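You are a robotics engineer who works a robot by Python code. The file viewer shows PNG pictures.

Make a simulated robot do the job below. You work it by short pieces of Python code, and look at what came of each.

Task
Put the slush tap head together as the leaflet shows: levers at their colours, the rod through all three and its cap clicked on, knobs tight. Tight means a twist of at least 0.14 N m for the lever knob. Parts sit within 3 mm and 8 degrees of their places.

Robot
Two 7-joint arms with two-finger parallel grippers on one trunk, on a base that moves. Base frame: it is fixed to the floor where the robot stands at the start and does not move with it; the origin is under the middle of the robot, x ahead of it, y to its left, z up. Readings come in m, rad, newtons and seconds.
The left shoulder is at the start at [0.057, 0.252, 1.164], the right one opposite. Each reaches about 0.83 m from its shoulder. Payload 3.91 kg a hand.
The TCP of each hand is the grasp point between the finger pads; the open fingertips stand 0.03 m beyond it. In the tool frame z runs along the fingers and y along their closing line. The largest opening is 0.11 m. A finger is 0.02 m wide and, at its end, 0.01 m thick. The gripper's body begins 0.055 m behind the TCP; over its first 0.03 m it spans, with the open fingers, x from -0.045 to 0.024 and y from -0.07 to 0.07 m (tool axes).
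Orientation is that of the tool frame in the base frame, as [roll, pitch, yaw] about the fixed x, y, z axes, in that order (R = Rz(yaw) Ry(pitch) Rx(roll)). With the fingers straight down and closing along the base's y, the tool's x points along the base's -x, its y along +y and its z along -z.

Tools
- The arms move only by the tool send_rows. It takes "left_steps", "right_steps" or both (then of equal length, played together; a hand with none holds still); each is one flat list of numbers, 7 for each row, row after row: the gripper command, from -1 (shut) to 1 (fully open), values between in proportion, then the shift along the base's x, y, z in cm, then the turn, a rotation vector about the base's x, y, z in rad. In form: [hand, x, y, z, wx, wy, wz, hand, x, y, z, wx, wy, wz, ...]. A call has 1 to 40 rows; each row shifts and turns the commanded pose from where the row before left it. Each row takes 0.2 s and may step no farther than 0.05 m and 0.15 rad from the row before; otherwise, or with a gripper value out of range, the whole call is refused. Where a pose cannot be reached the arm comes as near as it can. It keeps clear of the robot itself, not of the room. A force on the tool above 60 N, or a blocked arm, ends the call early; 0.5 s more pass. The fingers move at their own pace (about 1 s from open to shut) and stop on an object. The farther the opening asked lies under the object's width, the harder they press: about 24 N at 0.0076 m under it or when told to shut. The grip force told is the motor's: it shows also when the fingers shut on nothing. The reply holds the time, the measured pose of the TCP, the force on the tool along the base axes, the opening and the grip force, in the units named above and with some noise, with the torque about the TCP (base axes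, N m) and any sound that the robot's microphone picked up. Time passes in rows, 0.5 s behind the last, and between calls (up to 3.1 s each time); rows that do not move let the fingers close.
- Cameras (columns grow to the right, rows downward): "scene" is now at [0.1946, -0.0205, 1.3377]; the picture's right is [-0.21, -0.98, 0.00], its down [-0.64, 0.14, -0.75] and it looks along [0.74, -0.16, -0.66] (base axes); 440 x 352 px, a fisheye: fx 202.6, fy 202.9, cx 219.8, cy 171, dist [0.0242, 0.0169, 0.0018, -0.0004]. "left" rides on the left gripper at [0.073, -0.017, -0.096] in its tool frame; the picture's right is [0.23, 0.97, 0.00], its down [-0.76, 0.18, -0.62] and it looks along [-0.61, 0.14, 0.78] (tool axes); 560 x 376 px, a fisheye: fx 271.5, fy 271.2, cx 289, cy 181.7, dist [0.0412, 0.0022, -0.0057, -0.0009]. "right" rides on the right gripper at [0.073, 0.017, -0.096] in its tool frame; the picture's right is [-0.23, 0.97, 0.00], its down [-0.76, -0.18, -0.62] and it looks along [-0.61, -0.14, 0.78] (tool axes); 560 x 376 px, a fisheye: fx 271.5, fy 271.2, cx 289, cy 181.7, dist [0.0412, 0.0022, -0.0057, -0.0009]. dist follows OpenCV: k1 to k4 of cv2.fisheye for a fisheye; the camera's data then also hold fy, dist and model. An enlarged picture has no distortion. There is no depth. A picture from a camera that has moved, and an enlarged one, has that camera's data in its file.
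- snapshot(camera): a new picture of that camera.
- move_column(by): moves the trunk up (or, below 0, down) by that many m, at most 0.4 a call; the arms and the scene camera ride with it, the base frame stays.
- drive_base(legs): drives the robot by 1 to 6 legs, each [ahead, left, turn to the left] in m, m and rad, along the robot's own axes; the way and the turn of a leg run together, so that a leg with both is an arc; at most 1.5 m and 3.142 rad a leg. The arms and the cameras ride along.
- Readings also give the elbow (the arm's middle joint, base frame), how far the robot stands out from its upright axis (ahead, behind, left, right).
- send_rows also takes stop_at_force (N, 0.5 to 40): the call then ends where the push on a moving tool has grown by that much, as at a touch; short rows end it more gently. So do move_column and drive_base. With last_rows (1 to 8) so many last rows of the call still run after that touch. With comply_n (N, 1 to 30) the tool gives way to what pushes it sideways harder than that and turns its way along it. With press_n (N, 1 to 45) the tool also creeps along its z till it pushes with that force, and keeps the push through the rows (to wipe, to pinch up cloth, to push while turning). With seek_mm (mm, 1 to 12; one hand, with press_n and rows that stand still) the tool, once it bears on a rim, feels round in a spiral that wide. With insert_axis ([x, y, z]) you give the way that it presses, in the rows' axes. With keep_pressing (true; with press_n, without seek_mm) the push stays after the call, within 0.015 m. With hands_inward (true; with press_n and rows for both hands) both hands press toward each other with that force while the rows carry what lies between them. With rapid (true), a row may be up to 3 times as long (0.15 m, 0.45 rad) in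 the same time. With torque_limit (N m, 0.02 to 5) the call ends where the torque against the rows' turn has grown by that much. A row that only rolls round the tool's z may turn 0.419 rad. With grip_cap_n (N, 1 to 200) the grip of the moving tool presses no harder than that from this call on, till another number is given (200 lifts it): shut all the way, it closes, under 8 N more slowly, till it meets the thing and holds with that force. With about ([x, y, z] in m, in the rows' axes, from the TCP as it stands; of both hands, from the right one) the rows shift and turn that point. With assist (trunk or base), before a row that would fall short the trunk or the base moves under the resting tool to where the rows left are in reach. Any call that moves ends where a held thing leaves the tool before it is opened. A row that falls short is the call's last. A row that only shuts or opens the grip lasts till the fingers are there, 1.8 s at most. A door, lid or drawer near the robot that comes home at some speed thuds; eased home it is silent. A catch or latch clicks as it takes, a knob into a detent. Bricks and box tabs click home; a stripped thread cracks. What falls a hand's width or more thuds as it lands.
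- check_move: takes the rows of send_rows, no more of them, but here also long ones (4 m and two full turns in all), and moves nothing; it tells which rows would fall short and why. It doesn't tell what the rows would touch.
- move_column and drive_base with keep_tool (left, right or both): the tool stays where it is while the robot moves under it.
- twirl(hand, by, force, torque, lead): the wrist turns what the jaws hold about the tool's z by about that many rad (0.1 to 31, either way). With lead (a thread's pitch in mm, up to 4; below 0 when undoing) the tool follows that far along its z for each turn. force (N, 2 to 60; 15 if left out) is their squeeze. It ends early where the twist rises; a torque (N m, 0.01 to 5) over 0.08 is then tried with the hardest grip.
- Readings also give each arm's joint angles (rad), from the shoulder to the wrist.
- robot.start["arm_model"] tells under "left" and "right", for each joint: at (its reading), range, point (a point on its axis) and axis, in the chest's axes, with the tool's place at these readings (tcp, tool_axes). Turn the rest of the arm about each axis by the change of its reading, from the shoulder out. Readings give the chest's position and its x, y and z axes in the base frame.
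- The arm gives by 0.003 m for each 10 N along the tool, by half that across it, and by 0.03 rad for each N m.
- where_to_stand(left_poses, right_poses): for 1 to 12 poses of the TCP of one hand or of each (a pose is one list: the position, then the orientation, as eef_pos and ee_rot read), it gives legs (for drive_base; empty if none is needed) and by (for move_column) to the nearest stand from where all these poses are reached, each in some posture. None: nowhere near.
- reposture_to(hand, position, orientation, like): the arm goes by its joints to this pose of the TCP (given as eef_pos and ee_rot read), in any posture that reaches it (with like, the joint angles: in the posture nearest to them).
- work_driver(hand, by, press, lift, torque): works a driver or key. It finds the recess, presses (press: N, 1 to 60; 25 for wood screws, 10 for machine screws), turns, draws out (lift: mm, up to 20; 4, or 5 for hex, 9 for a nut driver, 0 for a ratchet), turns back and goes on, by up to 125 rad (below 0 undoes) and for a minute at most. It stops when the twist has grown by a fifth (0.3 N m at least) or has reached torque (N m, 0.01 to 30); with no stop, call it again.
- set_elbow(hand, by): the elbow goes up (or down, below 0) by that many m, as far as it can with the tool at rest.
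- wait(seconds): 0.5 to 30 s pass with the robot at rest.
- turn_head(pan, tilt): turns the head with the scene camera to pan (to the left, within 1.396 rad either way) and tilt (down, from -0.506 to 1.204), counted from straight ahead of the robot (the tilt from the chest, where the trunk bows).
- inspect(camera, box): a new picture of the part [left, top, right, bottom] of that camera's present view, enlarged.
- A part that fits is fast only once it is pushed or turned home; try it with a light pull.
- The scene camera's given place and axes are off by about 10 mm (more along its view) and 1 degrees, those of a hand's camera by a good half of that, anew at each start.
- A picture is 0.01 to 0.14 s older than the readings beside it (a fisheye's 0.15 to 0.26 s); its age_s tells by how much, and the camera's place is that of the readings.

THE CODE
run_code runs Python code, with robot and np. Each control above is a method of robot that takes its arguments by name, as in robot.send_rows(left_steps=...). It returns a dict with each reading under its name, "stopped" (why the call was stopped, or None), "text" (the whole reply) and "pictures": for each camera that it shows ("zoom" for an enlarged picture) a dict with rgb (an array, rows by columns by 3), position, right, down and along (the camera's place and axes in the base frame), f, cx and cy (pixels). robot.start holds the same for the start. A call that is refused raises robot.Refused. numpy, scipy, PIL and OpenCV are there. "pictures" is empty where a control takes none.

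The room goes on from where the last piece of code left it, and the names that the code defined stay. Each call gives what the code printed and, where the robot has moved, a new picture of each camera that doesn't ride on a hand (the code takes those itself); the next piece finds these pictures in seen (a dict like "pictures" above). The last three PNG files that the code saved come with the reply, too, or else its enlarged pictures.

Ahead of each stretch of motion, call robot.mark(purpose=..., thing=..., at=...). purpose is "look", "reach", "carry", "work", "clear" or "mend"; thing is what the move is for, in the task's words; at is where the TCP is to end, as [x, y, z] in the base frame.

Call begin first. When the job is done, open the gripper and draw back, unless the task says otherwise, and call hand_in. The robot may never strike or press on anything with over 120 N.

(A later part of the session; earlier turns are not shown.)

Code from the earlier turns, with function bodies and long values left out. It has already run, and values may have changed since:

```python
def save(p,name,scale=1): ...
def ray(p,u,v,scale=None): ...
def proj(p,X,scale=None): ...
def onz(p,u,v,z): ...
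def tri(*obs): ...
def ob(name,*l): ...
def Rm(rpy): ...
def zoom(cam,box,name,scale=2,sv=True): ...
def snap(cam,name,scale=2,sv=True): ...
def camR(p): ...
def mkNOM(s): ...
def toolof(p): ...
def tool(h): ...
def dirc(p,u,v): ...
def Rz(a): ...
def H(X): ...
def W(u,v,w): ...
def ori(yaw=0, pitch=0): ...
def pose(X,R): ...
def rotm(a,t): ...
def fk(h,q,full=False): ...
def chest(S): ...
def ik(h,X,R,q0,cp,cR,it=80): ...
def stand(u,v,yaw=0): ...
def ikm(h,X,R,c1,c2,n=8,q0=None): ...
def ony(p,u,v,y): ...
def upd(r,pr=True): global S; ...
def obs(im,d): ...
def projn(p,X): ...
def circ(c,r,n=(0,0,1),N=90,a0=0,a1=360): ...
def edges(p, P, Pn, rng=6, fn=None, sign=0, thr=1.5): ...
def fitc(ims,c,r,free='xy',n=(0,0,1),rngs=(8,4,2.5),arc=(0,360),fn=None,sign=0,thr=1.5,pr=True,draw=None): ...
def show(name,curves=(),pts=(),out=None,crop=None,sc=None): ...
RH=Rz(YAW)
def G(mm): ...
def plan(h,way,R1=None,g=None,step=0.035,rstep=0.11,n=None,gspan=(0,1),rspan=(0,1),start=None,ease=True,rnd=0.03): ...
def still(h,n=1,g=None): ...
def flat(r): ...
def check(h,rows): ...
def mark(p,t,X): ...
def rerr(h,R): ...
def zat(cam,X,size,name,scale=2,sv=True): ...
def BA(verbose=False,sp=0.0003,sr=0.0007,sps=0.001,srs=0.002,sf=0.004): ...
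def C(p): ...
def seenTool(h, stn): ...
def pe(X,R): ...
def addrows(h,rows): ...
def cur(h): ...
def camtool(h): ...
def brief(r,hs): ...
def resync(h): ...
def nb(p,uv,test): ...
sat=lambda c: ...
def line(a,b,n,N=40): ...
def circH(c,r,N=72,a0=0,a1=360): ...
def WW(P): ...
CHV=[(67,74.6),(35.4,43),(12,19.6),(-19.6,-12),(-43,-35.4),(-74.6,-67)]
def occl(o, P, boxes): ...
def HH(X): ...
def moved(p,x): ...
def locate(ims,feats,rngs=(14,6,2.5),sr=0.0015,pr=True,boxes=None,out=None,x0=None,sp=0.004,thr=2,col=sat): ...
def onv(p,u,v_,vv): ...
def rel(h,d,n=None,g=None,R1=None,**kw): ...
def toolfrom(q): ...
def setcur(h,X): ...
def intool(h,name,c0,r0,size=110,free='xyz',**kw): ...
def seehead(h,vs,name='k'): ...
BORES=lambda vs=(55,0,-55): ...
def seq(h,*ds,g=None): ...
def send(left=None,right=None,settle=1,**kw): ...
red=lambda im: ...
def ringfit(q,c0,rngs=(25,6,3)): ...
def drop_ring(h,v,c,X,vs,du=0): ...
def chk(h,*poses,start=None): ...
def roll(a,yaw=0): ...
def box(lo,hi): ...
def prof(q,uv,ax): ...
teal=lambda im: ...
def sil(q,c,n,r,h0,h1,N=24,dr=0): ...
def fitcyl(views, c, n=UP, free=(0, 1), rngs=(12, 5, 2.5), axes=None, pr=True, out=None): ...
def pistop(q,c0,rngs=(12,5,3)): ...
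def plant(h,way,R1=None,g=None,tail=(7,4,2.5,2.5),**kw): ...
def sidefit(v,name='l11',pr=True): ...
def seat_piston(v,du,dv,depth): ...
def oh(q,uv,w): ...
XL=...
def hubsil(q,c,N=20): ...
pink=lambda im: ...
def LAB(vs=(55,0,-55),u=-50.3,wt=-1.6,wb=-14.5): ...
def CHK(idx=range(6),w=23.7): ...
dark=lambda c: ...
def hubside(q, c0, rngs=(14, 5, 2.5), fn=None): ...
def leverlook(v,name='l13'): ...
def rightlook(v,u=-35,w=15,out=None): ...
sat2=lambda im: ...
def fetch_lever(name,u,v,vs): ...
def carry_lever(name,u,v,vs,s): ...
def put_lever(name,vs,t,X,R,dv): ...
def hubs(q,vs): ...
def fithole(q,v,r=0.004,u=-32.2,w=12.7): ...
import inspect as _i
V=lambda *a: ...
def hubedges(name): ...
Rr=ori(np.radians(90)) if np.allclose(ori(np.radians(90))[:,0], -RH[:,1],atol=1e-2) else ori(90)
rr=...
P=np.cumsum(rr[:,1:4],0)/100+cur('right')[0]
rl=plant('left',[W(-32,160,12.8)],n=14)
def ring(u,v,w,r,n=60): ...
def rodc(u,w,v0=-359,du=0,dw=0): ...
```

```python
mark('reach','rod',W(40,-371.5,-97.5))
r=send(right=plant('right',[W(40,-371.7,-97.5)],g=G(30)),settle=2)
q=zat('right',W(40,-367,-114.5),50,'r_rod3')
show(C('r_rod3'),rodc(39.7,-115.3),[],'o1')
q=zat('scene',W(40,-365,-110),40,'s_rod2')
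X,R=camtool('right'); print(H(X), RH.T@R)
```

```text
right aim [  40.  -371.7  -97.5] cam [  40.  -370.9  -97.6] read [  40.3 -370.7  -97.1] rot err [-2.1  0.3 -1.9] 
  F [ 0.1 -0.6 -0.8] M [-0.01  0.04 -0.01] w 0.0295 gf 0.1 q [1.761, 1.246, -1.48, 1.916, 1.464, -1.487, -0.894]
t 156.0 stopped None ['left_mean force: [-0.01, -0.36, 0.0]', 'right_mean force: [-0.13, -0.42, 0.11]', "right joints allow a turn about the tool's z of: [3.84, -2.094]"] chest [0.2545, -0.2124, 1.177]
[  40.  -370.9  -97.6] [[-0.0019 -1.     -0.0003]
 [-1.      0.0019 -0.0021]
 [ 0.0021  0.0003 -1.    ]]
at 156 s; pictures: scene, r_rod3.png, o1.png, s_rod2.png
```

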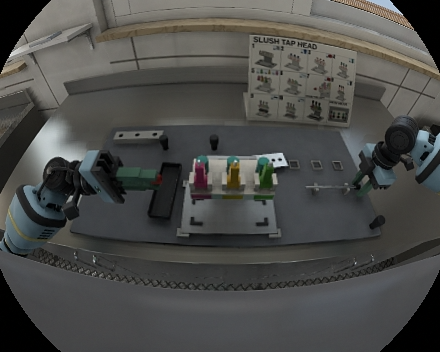

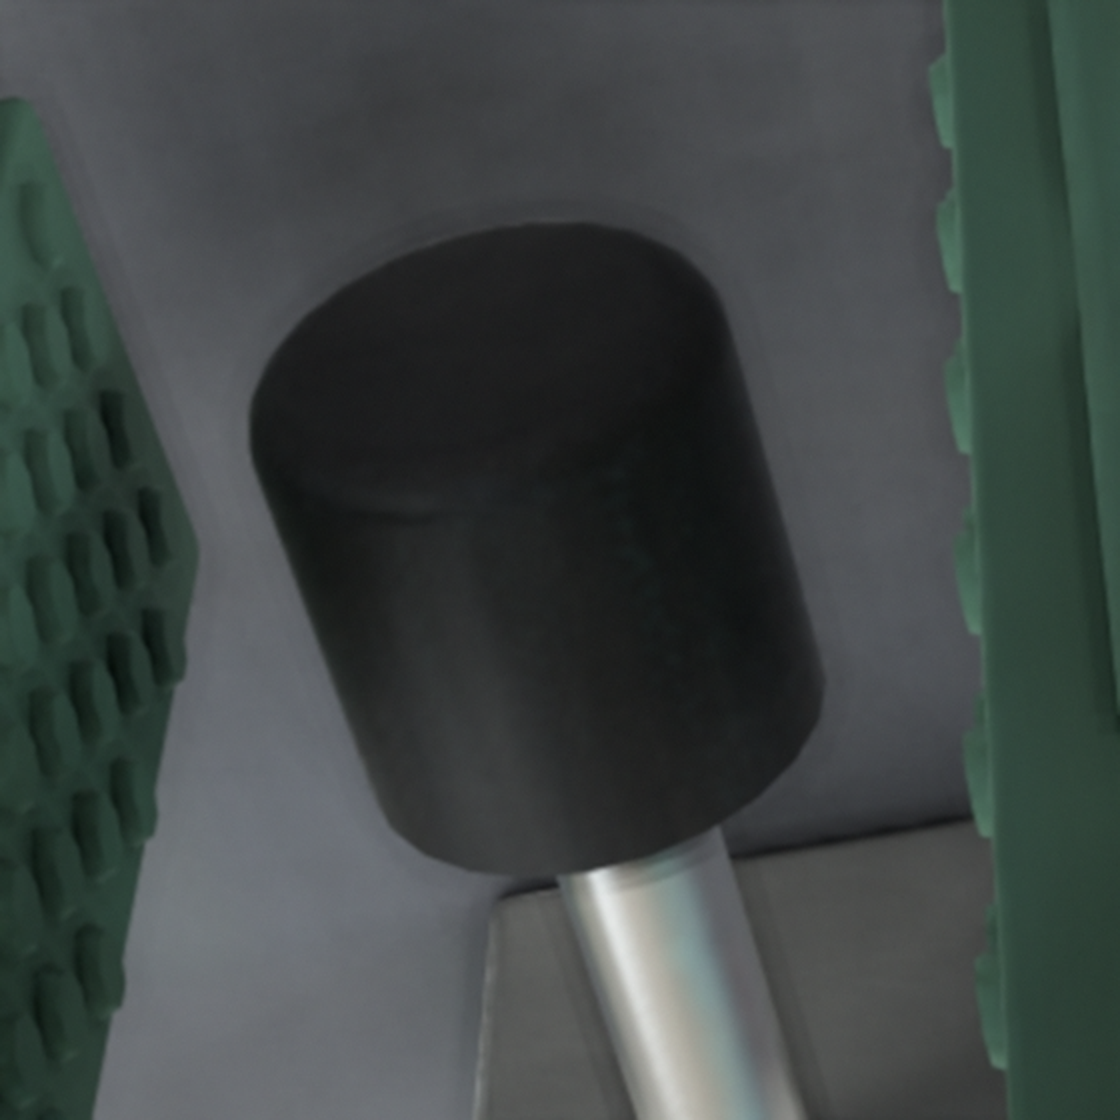

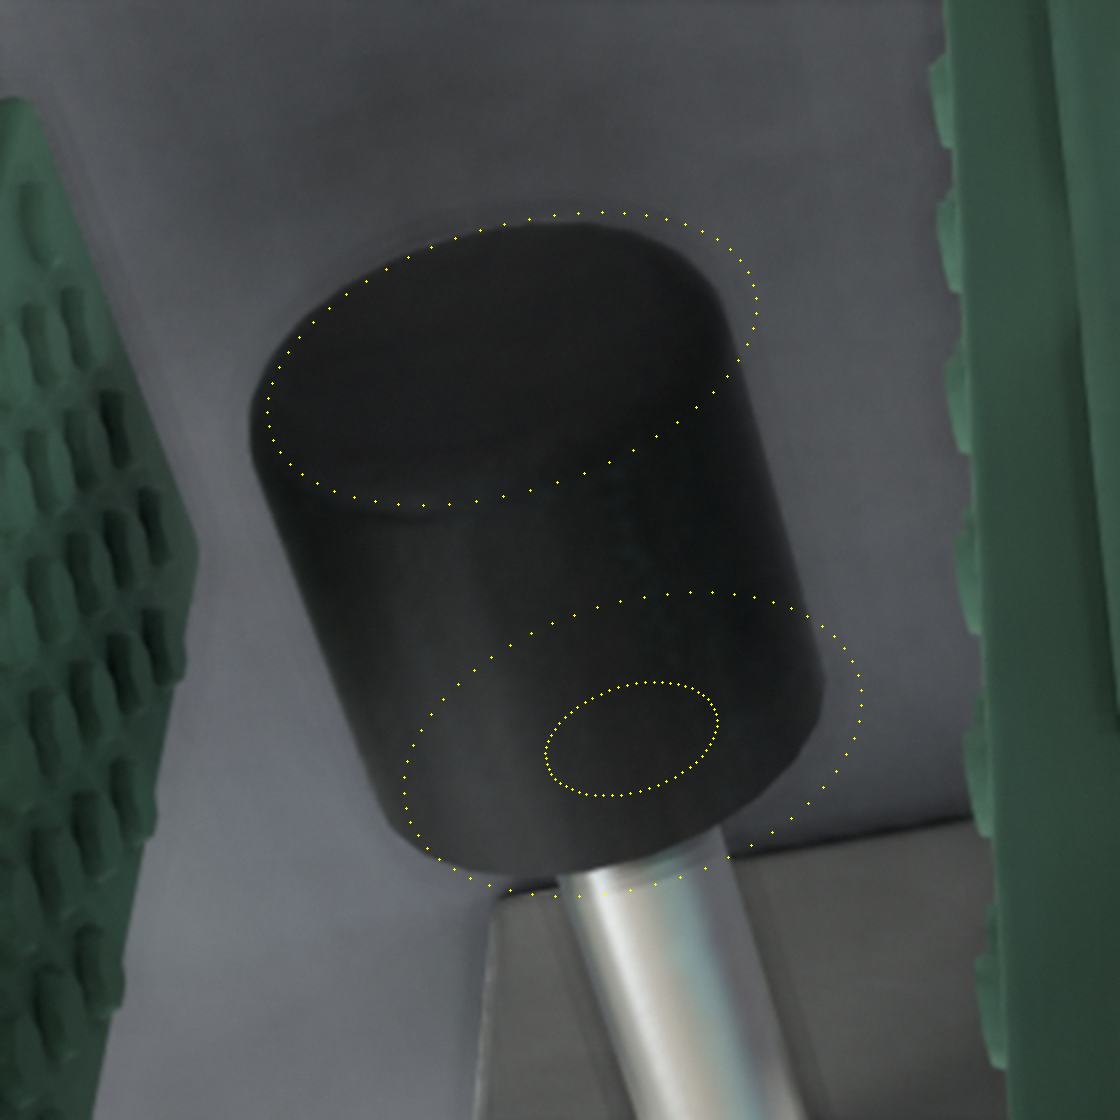

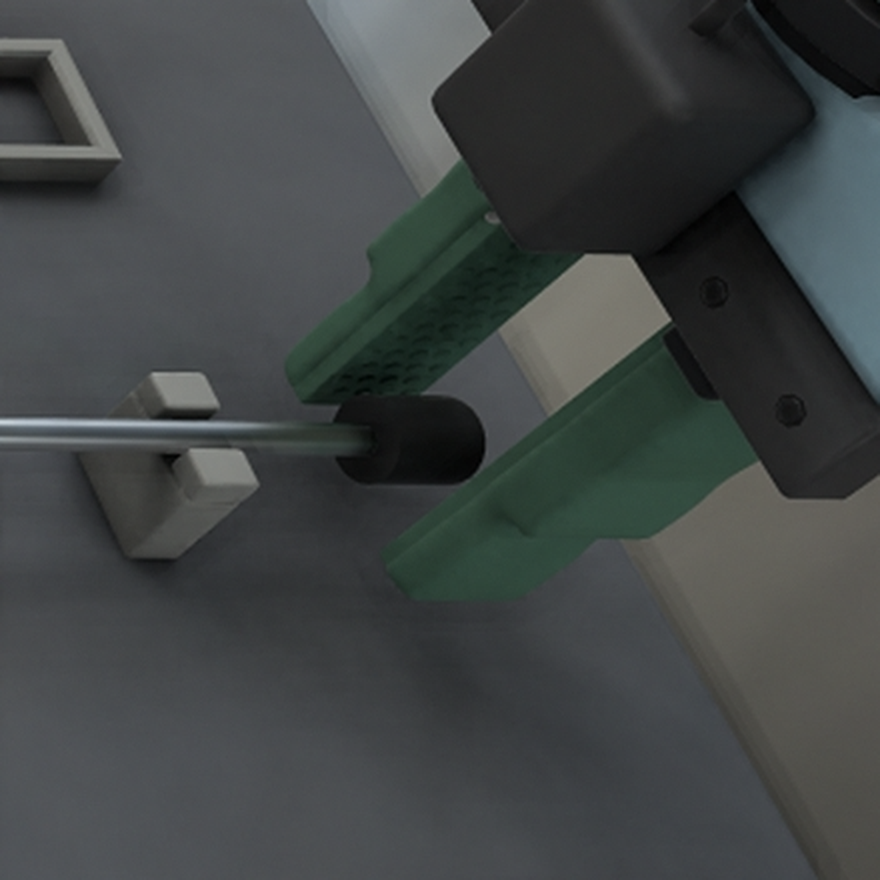

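```python
mark('reach','rod',cur('right')[0])
r=send(right=still('right',1,-1),settle=1)
q=zat('right',W(40,-367,-114.5),50,'r_rod4',sv=False)
q=zat('scene',W(40,-285,-114),110,'s_rod3',sv=False)
X0,R0=camtool('right')
mark('carry','rod',W(-32.2,-261.5,30.8))
rr=plant('right',[W(40,-371.7,-60),W(-32.2,-290,30.8),W(-32.2,-261.5,30.8)],rnd=0.025)
print(len(rr))
r=send(right=rr,settle=3)
q=zat('scene',W(-32,-160,13),130,'s_rod4')
q=zat('left',W(-32,-150,13),50,'l_rod1')
```

```text
right aim [  40.  -371.7  -97.5] cam [  40.  -371.   -97.6] read [  40.2 -370.7  -97. ] rot err [-2.1  0.3 -1.9] 
  F [ 0.7 -0.2 -0.2] M [-0.01  0.02 -0.02] w 0.0148 gf 23.6 q [1.761, 1.246, -1.48, 1.916, 1.464, -1.487, -0.894]
t 156.8 stopped None ['left_mean force: [0.22, -0.09, -0.11]', 'right_mean force: [-0.16, 0.18, 0.13]', "right joints allow a turn about the tool's z of: [3.84, -2.094]"] chest [0.2545, -0.2124, 1.177]
12
right aim [ -32.2 -261.5   30.8] cam [ -32.3 -260.3   30.7] read [ -30.2 -261.1   31.2] rot err [-2.7  1.1 -1.2] 
  F [-1.2 -0.4 -0.4] M [-0.04 -0.03  0.04] w 0.0148 gf 23.8 q [2.051, 1.138, -1.379, 2.26, 1.752, -1.749, -0.426]
t 159.9 stopped None ['left_mean force: [-0.15, 0.29, 0.27]', 'right_mean force: [-0.16, 0.2, -0.2]', "right joints allow a turn about the tool's z of: [3.316, -2.443]"] chest [0.2558, -0.212, 1.1745]
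at 160 s; pictures: scene, s_rod4.png, l_rod1.png
```

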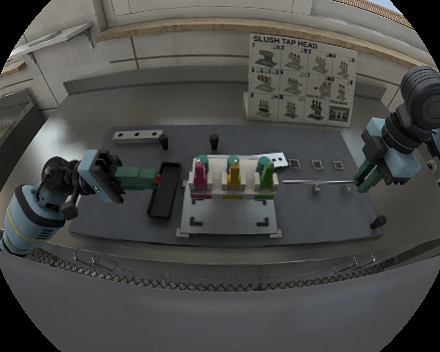

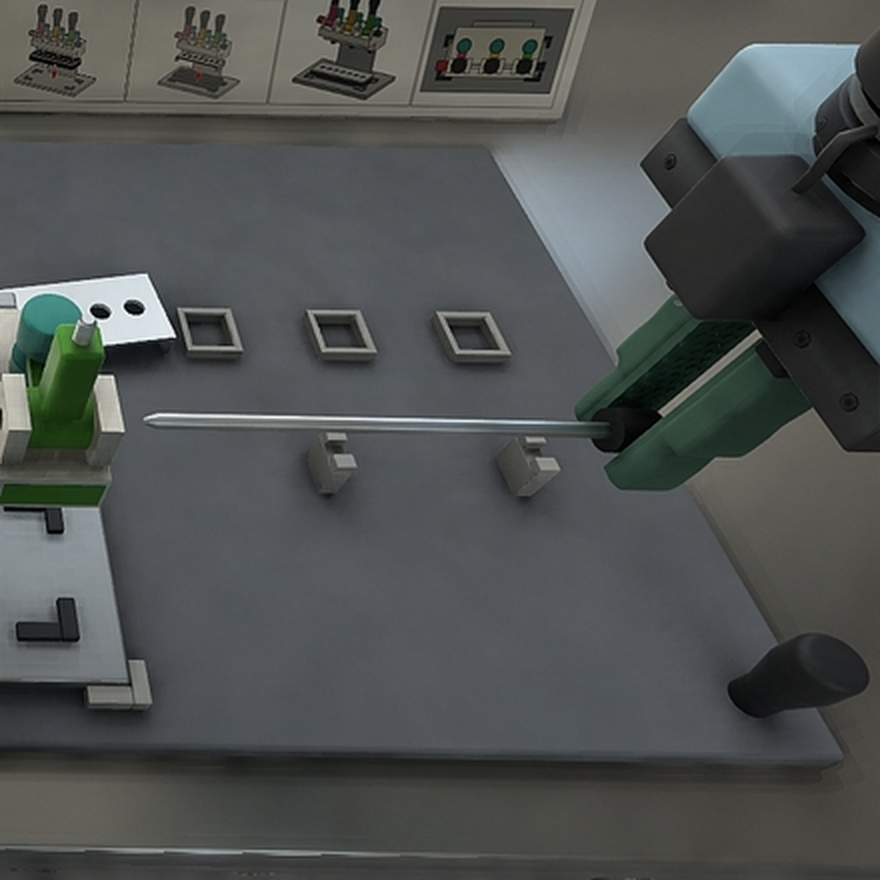

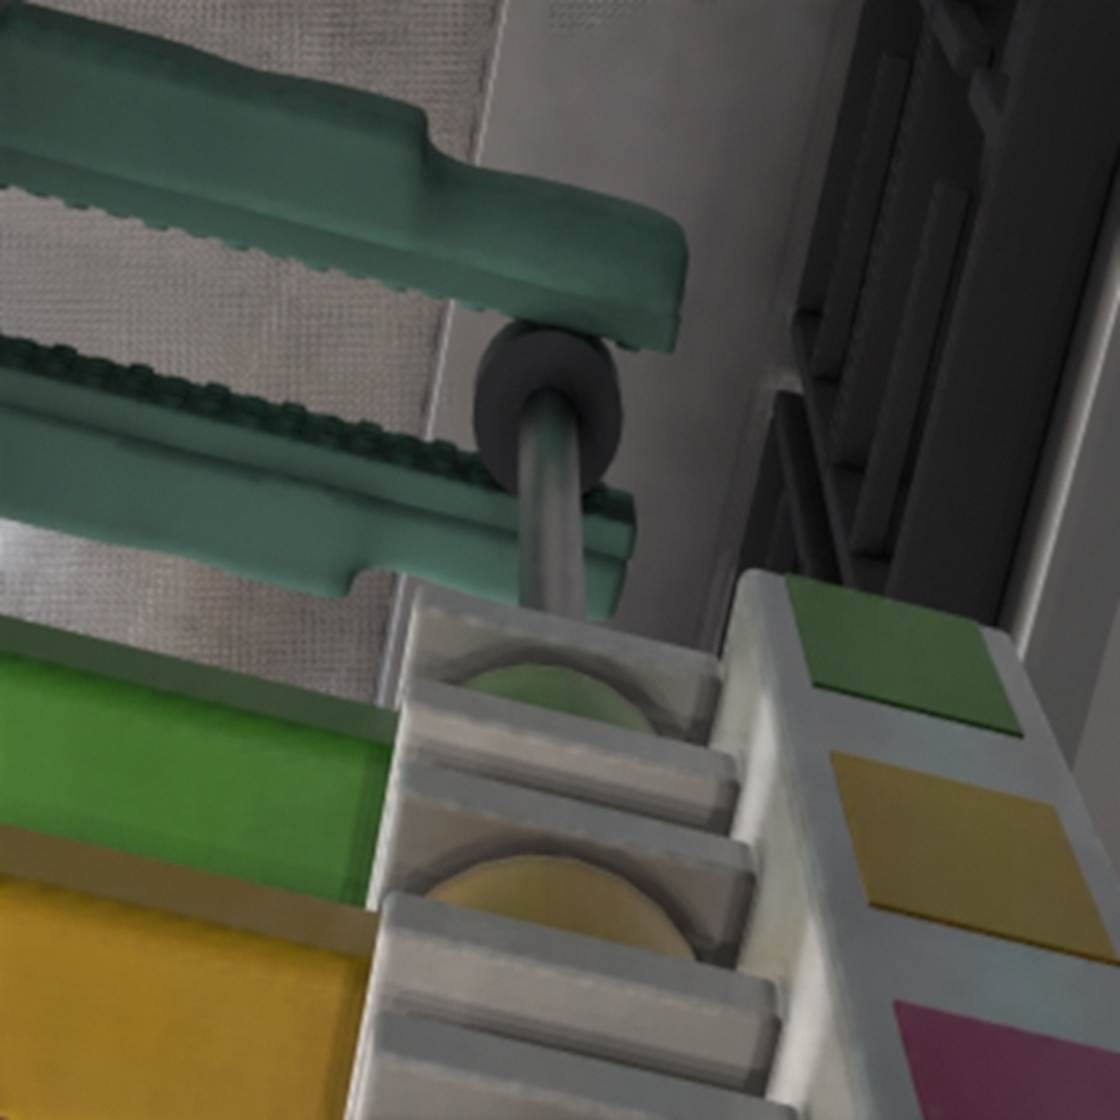

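```python
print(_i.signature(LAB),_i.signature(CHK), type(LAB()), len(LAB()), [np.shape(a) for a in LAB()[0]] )
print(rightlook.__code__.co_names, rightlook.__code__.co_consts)
zat('left',W(-40,20,5),75,'l_a',sv=False)
zat('left',W(-32,74.6,12.8),40,'l_b',sv=False)
zat('left',W(-32,-200,13),28,'l_c',sv=False)
zat('scene',W(-35,-70,12),35,'s_a',sv=False)
zat('scene',W(-32,-235,13),35,'s_b',sv=False)
zat('scene',W(-35,0,12),85,'s_c',sv=False)
def axisdots(v0,v1,n=30): return np.array([W(-32.2,v,12.8) for v in np.linspace(v0,v1,n)])
def cheekpts():
    P=[]
    for a,b in CHV:
        for v in (a,b):
            P+= [W(-44,v,23.7),W(-44,v,2),W(-20.3,v,23.7)]
    return P
show(moved(C('l_a'),XL),[axisdots(-250,75,66),ring(-32.2,74.6,12.8,3.75)],cheekpts(),'o1')
show(C('s_a'),[axisdots(-120,0,25)],cheekpts(),'o2')
show(C('s_c'),[axisdots(-120,0,25)],cheekpts(),'o3')
```

```text
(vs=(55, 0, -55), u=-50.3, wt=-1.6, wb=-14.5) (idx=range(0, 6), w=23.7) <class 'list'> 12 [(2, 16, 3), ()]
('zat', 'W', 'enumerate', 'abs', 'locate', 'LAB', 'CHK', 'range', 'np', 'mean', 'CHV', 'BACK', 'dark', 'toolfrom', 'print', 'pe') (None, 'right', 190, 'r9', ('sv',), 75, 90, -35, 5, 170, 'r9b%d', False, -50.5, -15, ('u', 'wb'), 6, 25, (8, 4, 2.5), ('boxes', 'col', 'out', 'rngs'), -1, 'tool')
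at 160 s; pictures: o1.png, o2.png, o3.png
```

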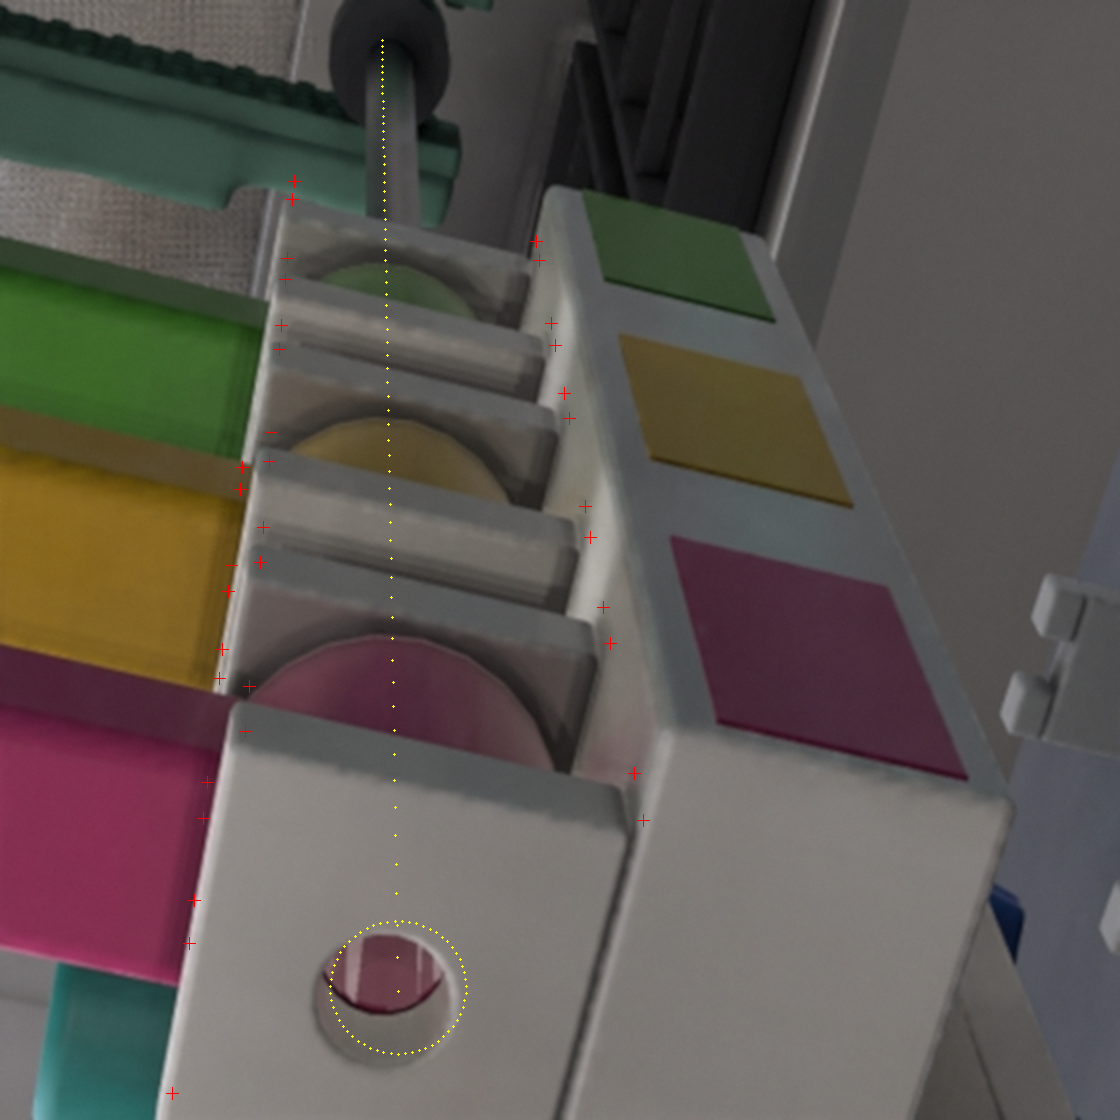

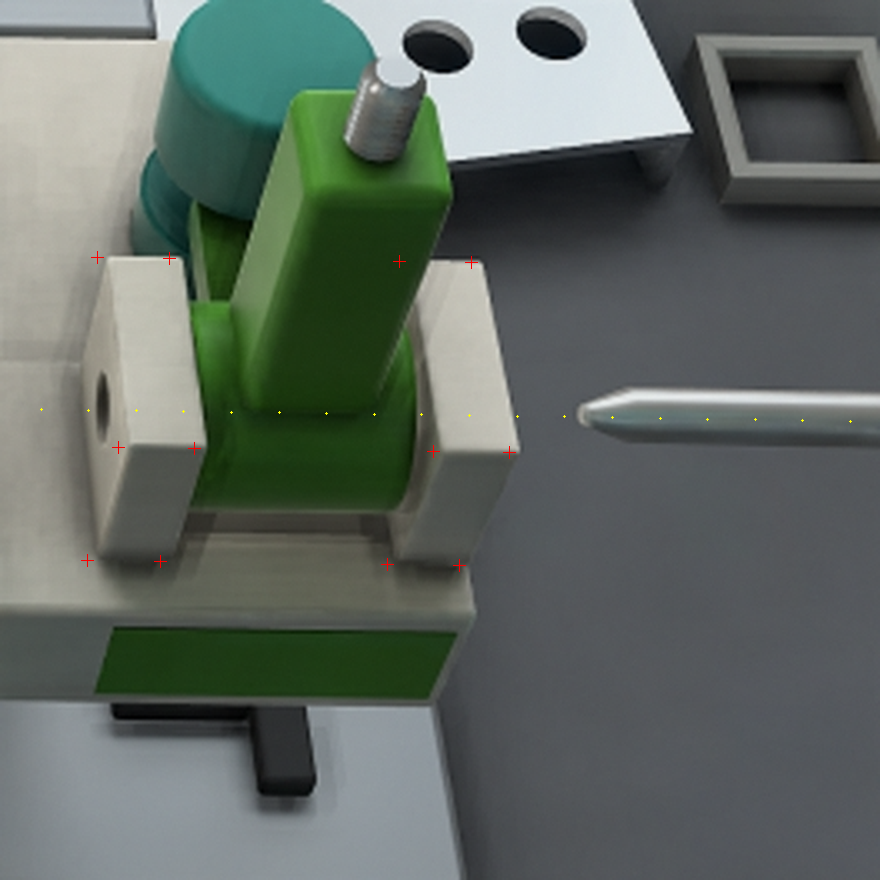

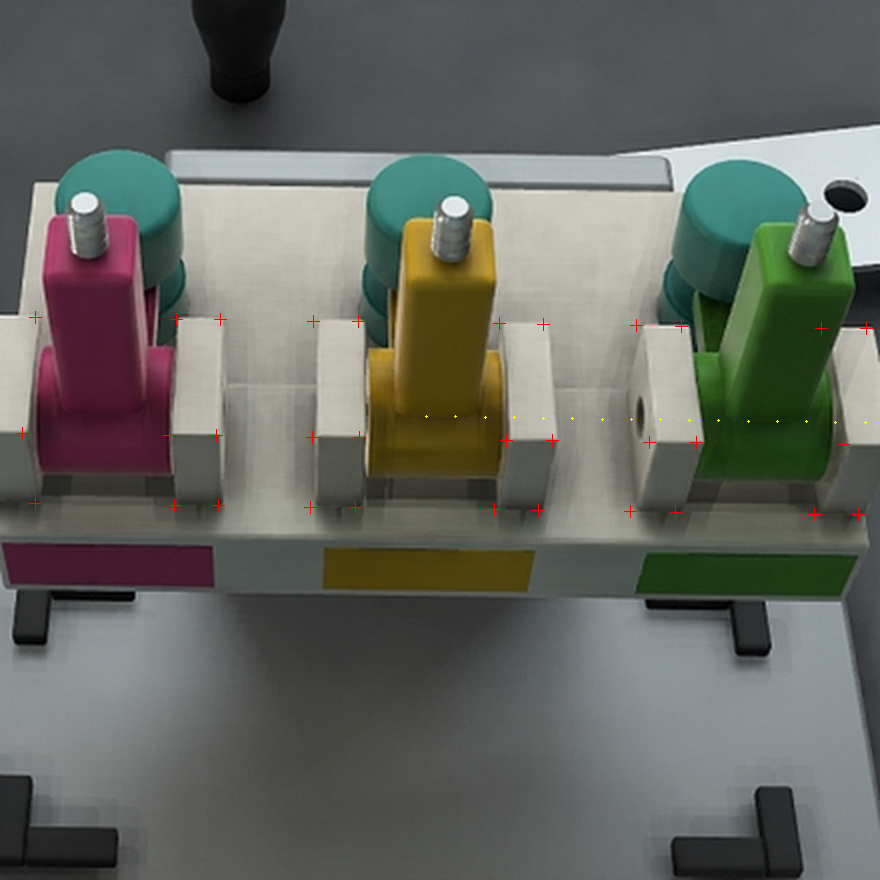

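```python
zat('left',W(-50,-20,-5),60,'l_d',sv=False)
FL=LAB(u=-50.5,wb=-15)
def dump(f): print([np.round(np.array([H(p) for p in a[0][0][[0,-1]]]),1).tolist() for a in f][:4])
dump(FL)
HOLE=circ(W(-32.2,74.6,12.8),0.00375,n=RH[:,1])
print(type(HOLE), np.shape(HOLE[0]) if isinstance(HOLE,tuple) else np.shape(HOLE), np.shape(line((0,0,0),(1,0,0),(0,1,0))))
print(type(FL[0]),FL[0][1], type(BORES), type(BORES[0]), np.shape(BORES[0][0]), BORES[0][1])
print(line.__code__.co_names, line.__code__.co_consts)
```

```text
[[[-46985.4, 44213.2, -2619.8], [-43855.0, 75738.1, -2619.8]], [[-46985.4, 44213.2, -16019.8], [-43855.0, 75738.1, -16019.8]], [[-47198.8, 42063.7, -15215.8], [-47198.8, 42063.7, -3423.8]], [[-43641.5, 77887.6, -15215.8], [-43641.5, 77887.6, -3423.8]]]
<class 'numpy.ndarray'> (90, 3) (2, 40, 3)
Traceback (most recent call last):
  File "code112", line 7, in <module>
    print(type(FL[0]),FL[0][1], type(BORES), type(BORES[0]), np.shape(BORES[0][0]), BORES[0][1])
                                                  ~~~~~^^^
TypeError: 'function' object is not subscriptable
at 160 s; pictures: 738_zoom.png
```

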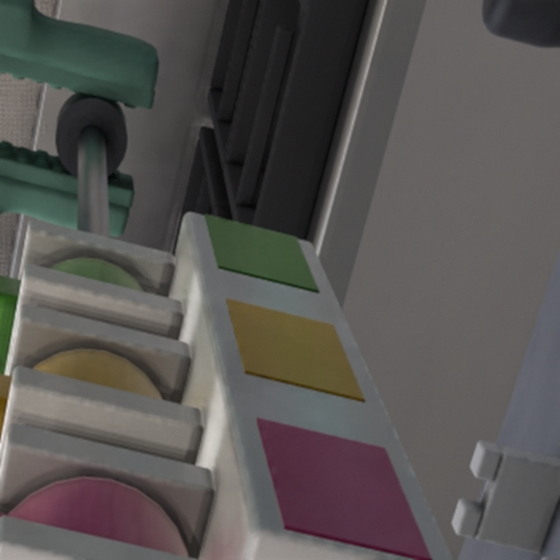

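```python
from scipy.optimize import least_squares
print(np.round([a[0][0][[0,-1]] for a in FL[:4]],1).tolist())
print(FL[0][1], CHK()[0][1], np.round(CHK()[0][0][0][[0,-1]],1))
LF=[(line((-44,74.6,23.7),(-21,74.6,23.7),(0,0,1)),0)]
try:
    qs,x=locate([moved(C('l_a'),XL),moved(C('l_d'),XL)],FL,rngs=(14,6,2.5),out='o1')
except Exception as e:
    import traceback; traceback.print_exc()
```

```text
[[[-50.5, 39.2, -1.6], [-50.5, 70.8, -1.6]], [[-50.5, 39.2, -15.0], [-50.5, 70.8, -15.0]], [[-50.5, 37.0, -14.2], [-50.5, 37.0, -2.4]], [[-50.5, 73.0, -14.2], [-50.5, 73.0, -2.4]]]
0 0 [[-42.6  67.   23.7]
 [-21.7  67.   23.7]]
locate shift [ 7.16  0.01 -5.59] rot [ 1.2 -0.1 -1.1] inl 44 / 56 med 0.22
at 160 s; pictures: o1.png
```

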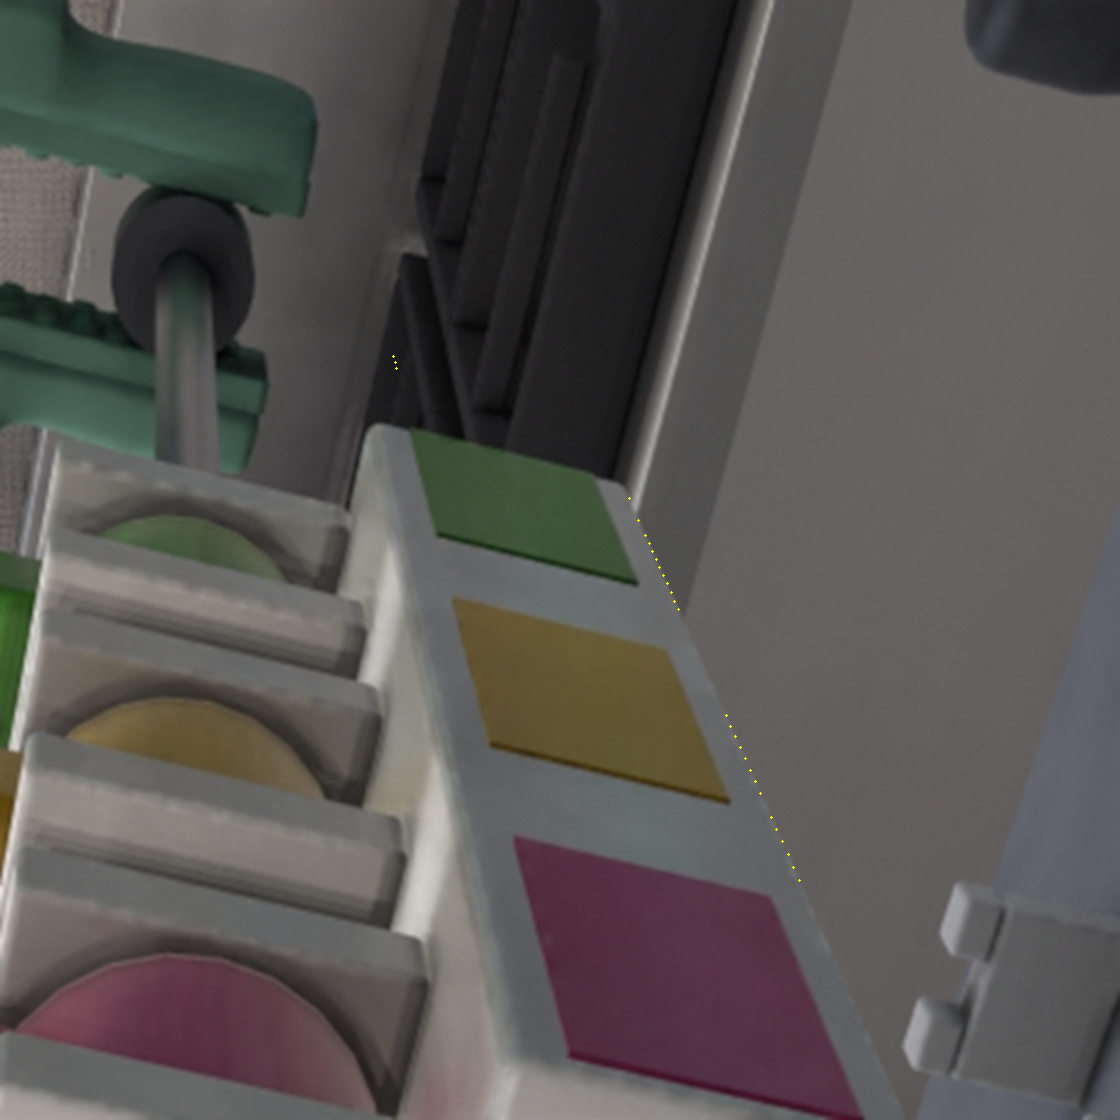

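```python
from scipy.spatial.transform import Rotation as Rot
def adj(q,x):
    q=dict(q); Rm=Rot.from_rotvec(x[3:6]*1e-3).as_matrix()
    q['position']=np.array(q['position'])+RH@(x[:3]*1e-3)
    for k in ('right','down','along'): q[k]=Rm@np.array(q[k])
    return q
def pnp(q,obs,extra=None,sp=3,sr=15):
    def res(x):
        qq=adj(q,x); r=[]
        for P,uv,wt in obs:
            P=P(x[6:]) if callable(P) else P
            r+=list((proj(qq,W(*P))-np.array(uv))*wt/1.5)
        return np.r_[r,x[:3]/sp,x[3:6]/sr,x[6:]/0.7]
    s=least_squares(res,np.zeros(6+(extra or 0)))
    print('pnp',np.round(s.x,2),'res',np.round(s.fun[:2*len(obs)]*1.5,1))
    return s.x
L=lambda v,top: (lambda e:( -50.5+e[0], v, (-1.6+e[1]) if top else (-15+e[2])))
obs=[(L(37,1),(671,537),1),(L(37,0),(889,587),1),(L(73,1),(716,721),1),(L(73,0),(967,776),1),
 (L(-18,1),(619,334),1),(L(-18,0),(801,379),1),(L(18,1),(650,457),1),(L(18,0),(853,503),1),
 (L(-73,1),(584,191),1),(L(-73,0),(739,232),1),(L(-37,1),(604,278),1),(L(-37,0),(775,319),1),
 ((-32.2,74.6,12.8),(385,1000),2)]
xa=pnp(C('l_a'),obs,extra=3)
qa=adj(C('l_a'),xa)
show(qa,[axisdots(-250,75,66),ring(-32.2,74.6,12.8,3.75),ring(-32.2,44,12.8,11),ring(-32.2,-11,12.8,11),ring(-32.2,-66,12.8,11)],cheekpts(),'o1')
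qc_=adj(C('l_c'),xa)
show(qc_,[axisdots(-250,-100,16),ring(-32.2,-249,12.8,8),ring(-32.2,-249,12.8,3),ring(-32.2,-160,12.8,3)],cheekpts(),'o2')
print(H(qa['position']))
```

```text
pnp [ 0.23  0.47 -2.64 -0.18 -4.83 -4.82  0.37  0.29 -0.26] res [-1.  -1.2 -1.3 -0.7  0.4 -0.8  0.5  0.7  0.1 -0.  -0.8 -1.5  0.2  0.2
  0.7  2.1 -0.8  0.3 -0.8 -2.6  1.4  1.5  1.5  1.9  0.   0.1]
[-101.4  257.6   28.2]
at 160 s; pictures: o1.png, o2.png
```

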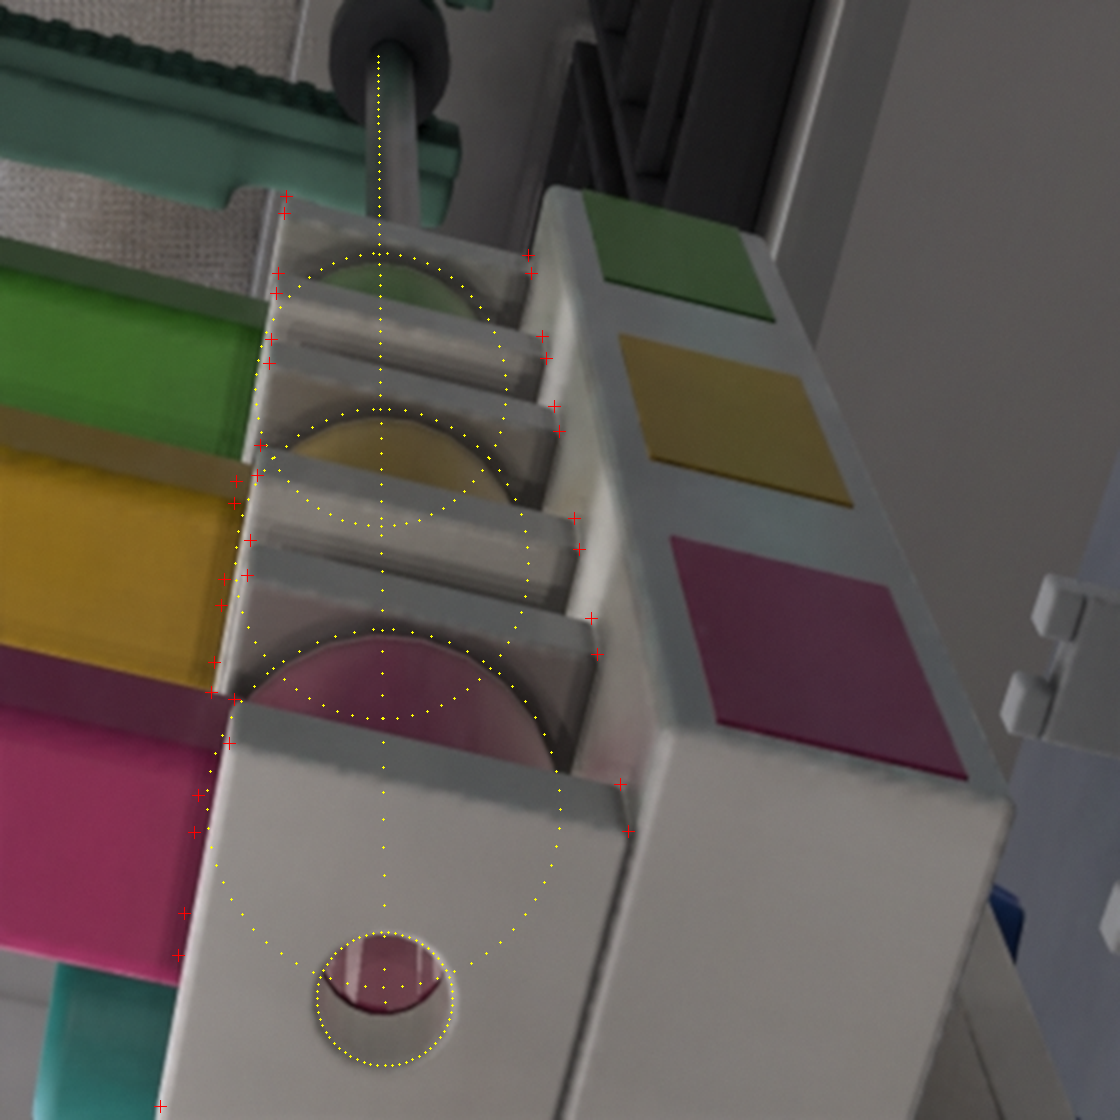

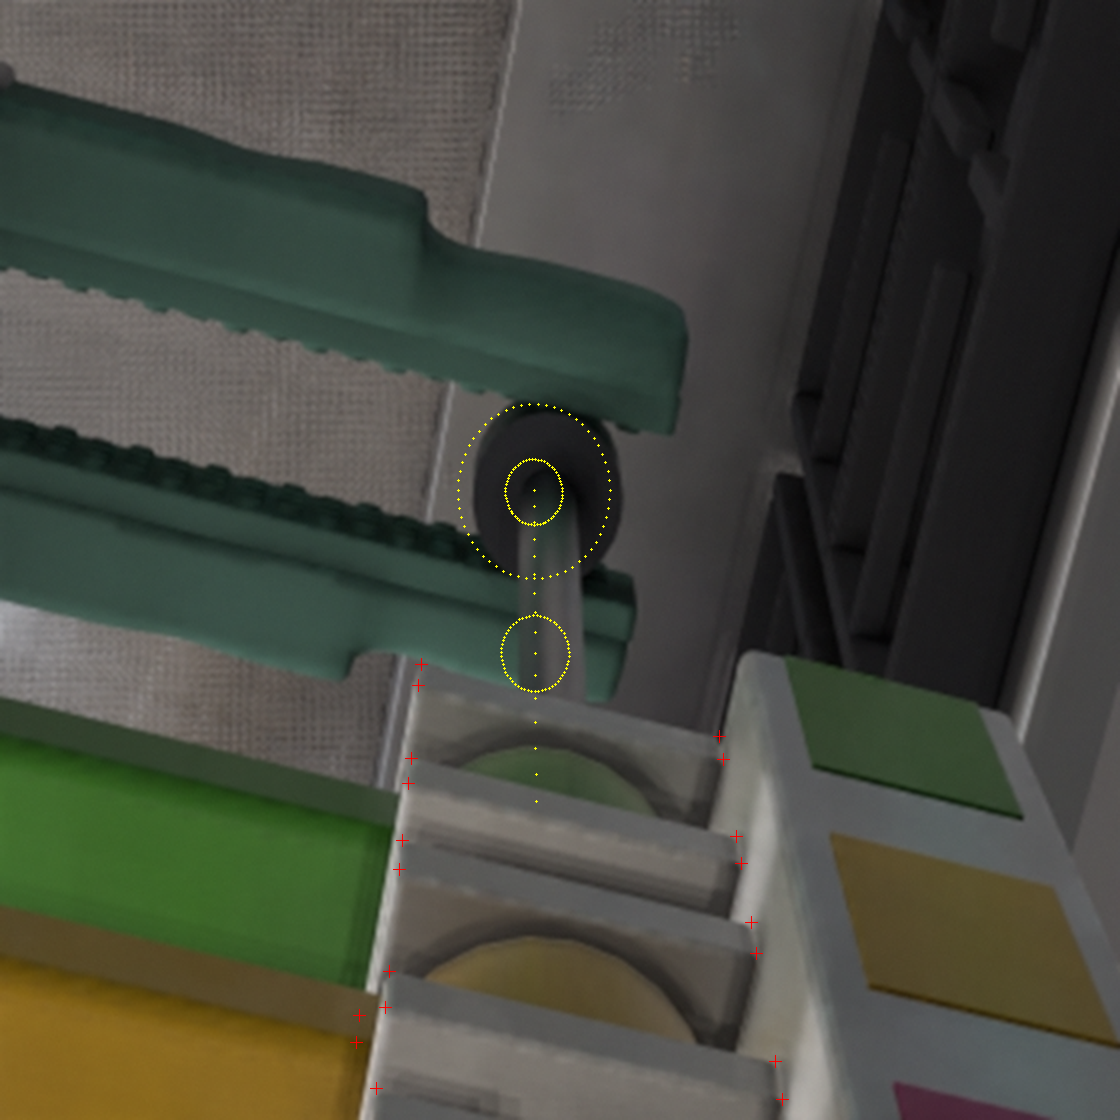

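```python
def rodedges(name,vs,u=-32.2,w=12.8):
    q=C(name); im=np.asarray(q['rgb']).astype(float).mean(2)
    from scipy.ndimage import map_coordinates, gaussian_filter1d
    cam=H(np.array(q['position'])); d=np.array([u-cam[0],w-cam[2]]); d/=np.linalg.norm(d); nrm=np.array([-d[1],d[0]])
    out=[]
    for v in vs:
        s=np.linspace(-7,7,281); pr=0
        for dv in (-2,-1,0,1,2):
            P=np.array([W(u+k*nrm[0],v+dv,w+k*nrm[1]) for k in s]); uv=np.array([proj(q,p) for p in P])/2-0.25
            pr=pr+map_coordinates(im,[uv[:,1],uv[:,0]],order=1)
        g=np.abs(gaussian_filter1d(pr,2,order=1))
        a=s[(s>-5)&(s<-1.6)][g[(s>-5)&(s<-1.6)].argmax()]; b=s[(s<5)&(s>1.6)][g[(s<5)&(s>1.6)].argmax()]
        out.append((v,round(a,2),round(b,2),round((a+b)/2,2)))
    print('normal',nrm,out)
rodedges('s_a',[-98,-105,-112])
rodedges('s_b',[-200,-210,-220,-230])
show(C('s_b'),[axisdots(-250,-180,15),ring(-32.2,-249,12.8,8),ring(-32.2,-249,12.8,3),ring(-32.2,-210,12.8,3)],[],'o1')
show(C('s_a'),[ring(-32.2,-35.4,12.8,3.75),ring(-32.2,-100,12.8,3)],[],'o2')
```

```text
normal [0.8278 0.561 ] [(-98, np.float64(-2.6), np.float64(2.9), np.float64(0.15)), (-105, np.float64(-2.75), np.float64(3.05), np.float64(0.15)), (-112, np.float64(-2.7), np.float64(2.9), np.float64(0.1))]
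normal [0.8278 0.561 ] [(-200, np.float64(-1.85), np.float64(2.4), np.float64(0.28)), (-210, np.float64(-1.85), np.float64(2.3), np.float64(0.23)), (-220, np.float64(-3.35), np.float64(2.2), np.float64(-0.57)), (-230, np.float64(-3.5), np.float64(2.2), np.float64(-0.65))]
at 160 s; pictures: o1.png, o2.png
```

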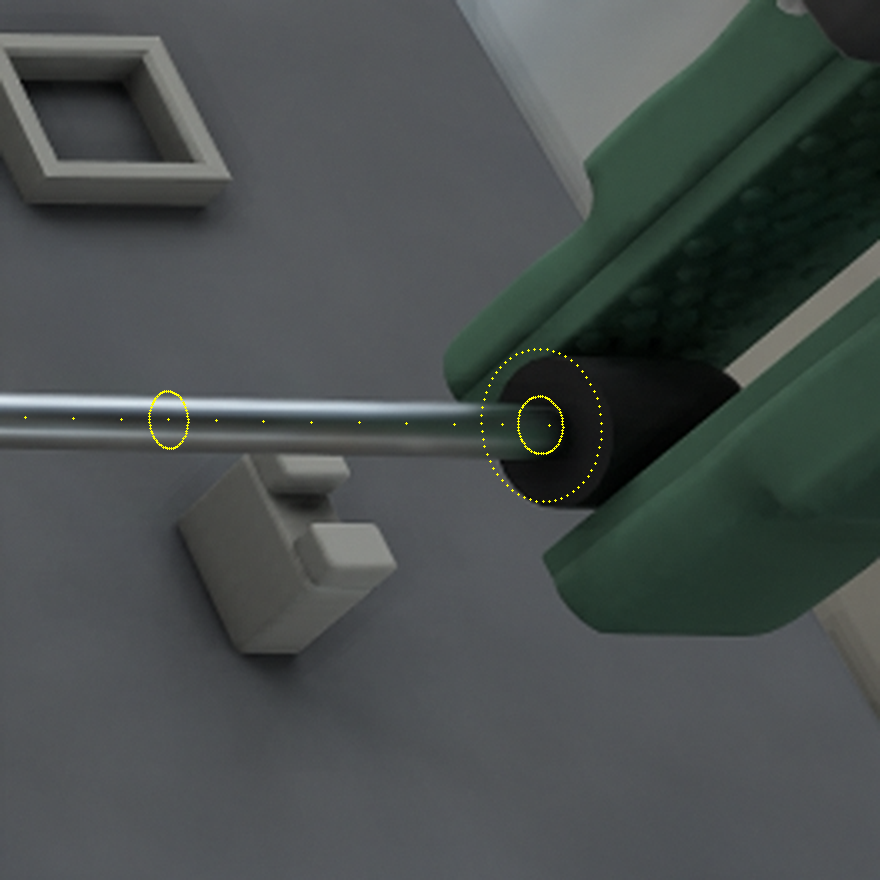

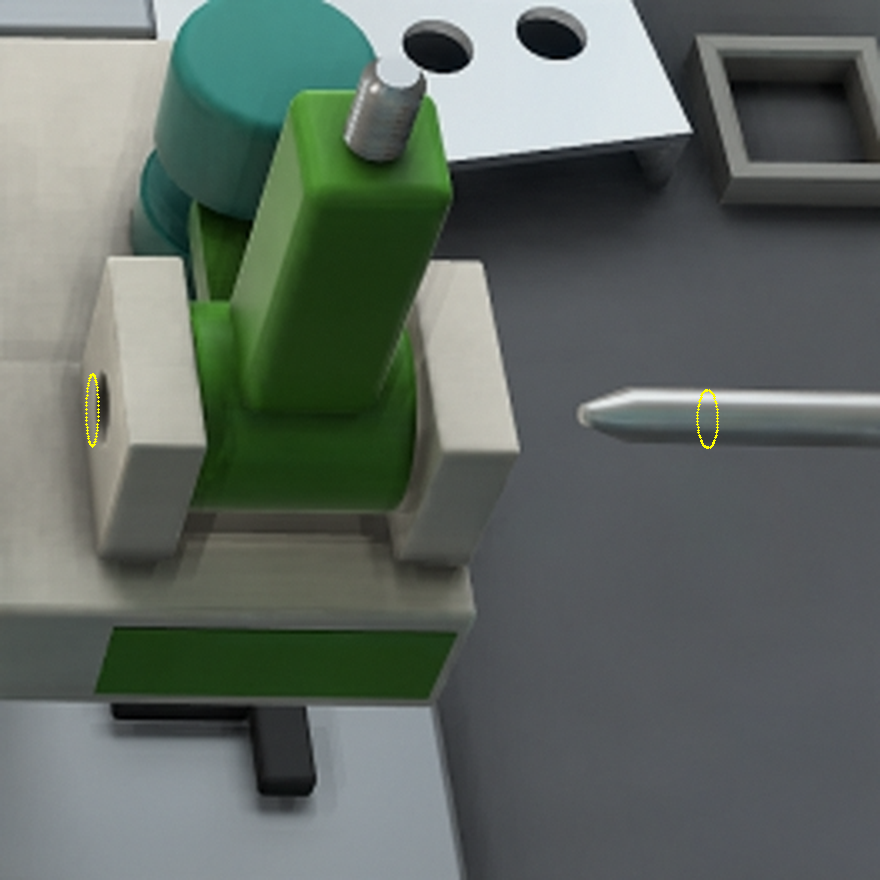

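```python
mark('work','rod',W(-32.1,-201.5,32.2))
rows=V(seq('right',(0.1,2.5,1.5),(0,3,0),(0,3.5,0),(0,4,0),*[(0,5,0)]*9,(0,2,0)),still('right',2))
rows[0,6]=0.002; rows[1,6]=0.002
r=send(right=rows,stop_at_force=5)
zat('scene',W(-35,-40,12),75,'s_c')
zat('left',W(-32,-170,13),28,'l_c',sv=False)
show(adj(C('l_c'),xa),[axisdots(-200,-100,11),ring(-32.2,-189,12.8,8),ring(-32.2,-189,12.8,3),ring(-32.2,-150,12.8,3)],cheekpts(),'o2')
```

```text
right aim [ -32.1 -201.5   32.3] cam [ -31.6 -200.    31.9] read [ -32.3 -199.1   33.5] rot err [-4.7  2.3 -5. ] 
  F [1.  0.6 0.1] M [-0.01 -0.02 -0.01] w 0.0148 gf 24.4 q [2.051, 0.948, -1.374, 2.257, 1.759, -1.744, -0.237]
t 163.5 stopped None ['left_mean force: [0.01, -0.11, -0.22]', 'right_mean force: [0.11, 0.34, -0.54]', "right joints allow a turn about the tool's z of: [3.316, -2.793]"] chest [0.2558, -0.212, 1.1745]
at 164 s; pictures: scene, s_c.png, o2.png
```

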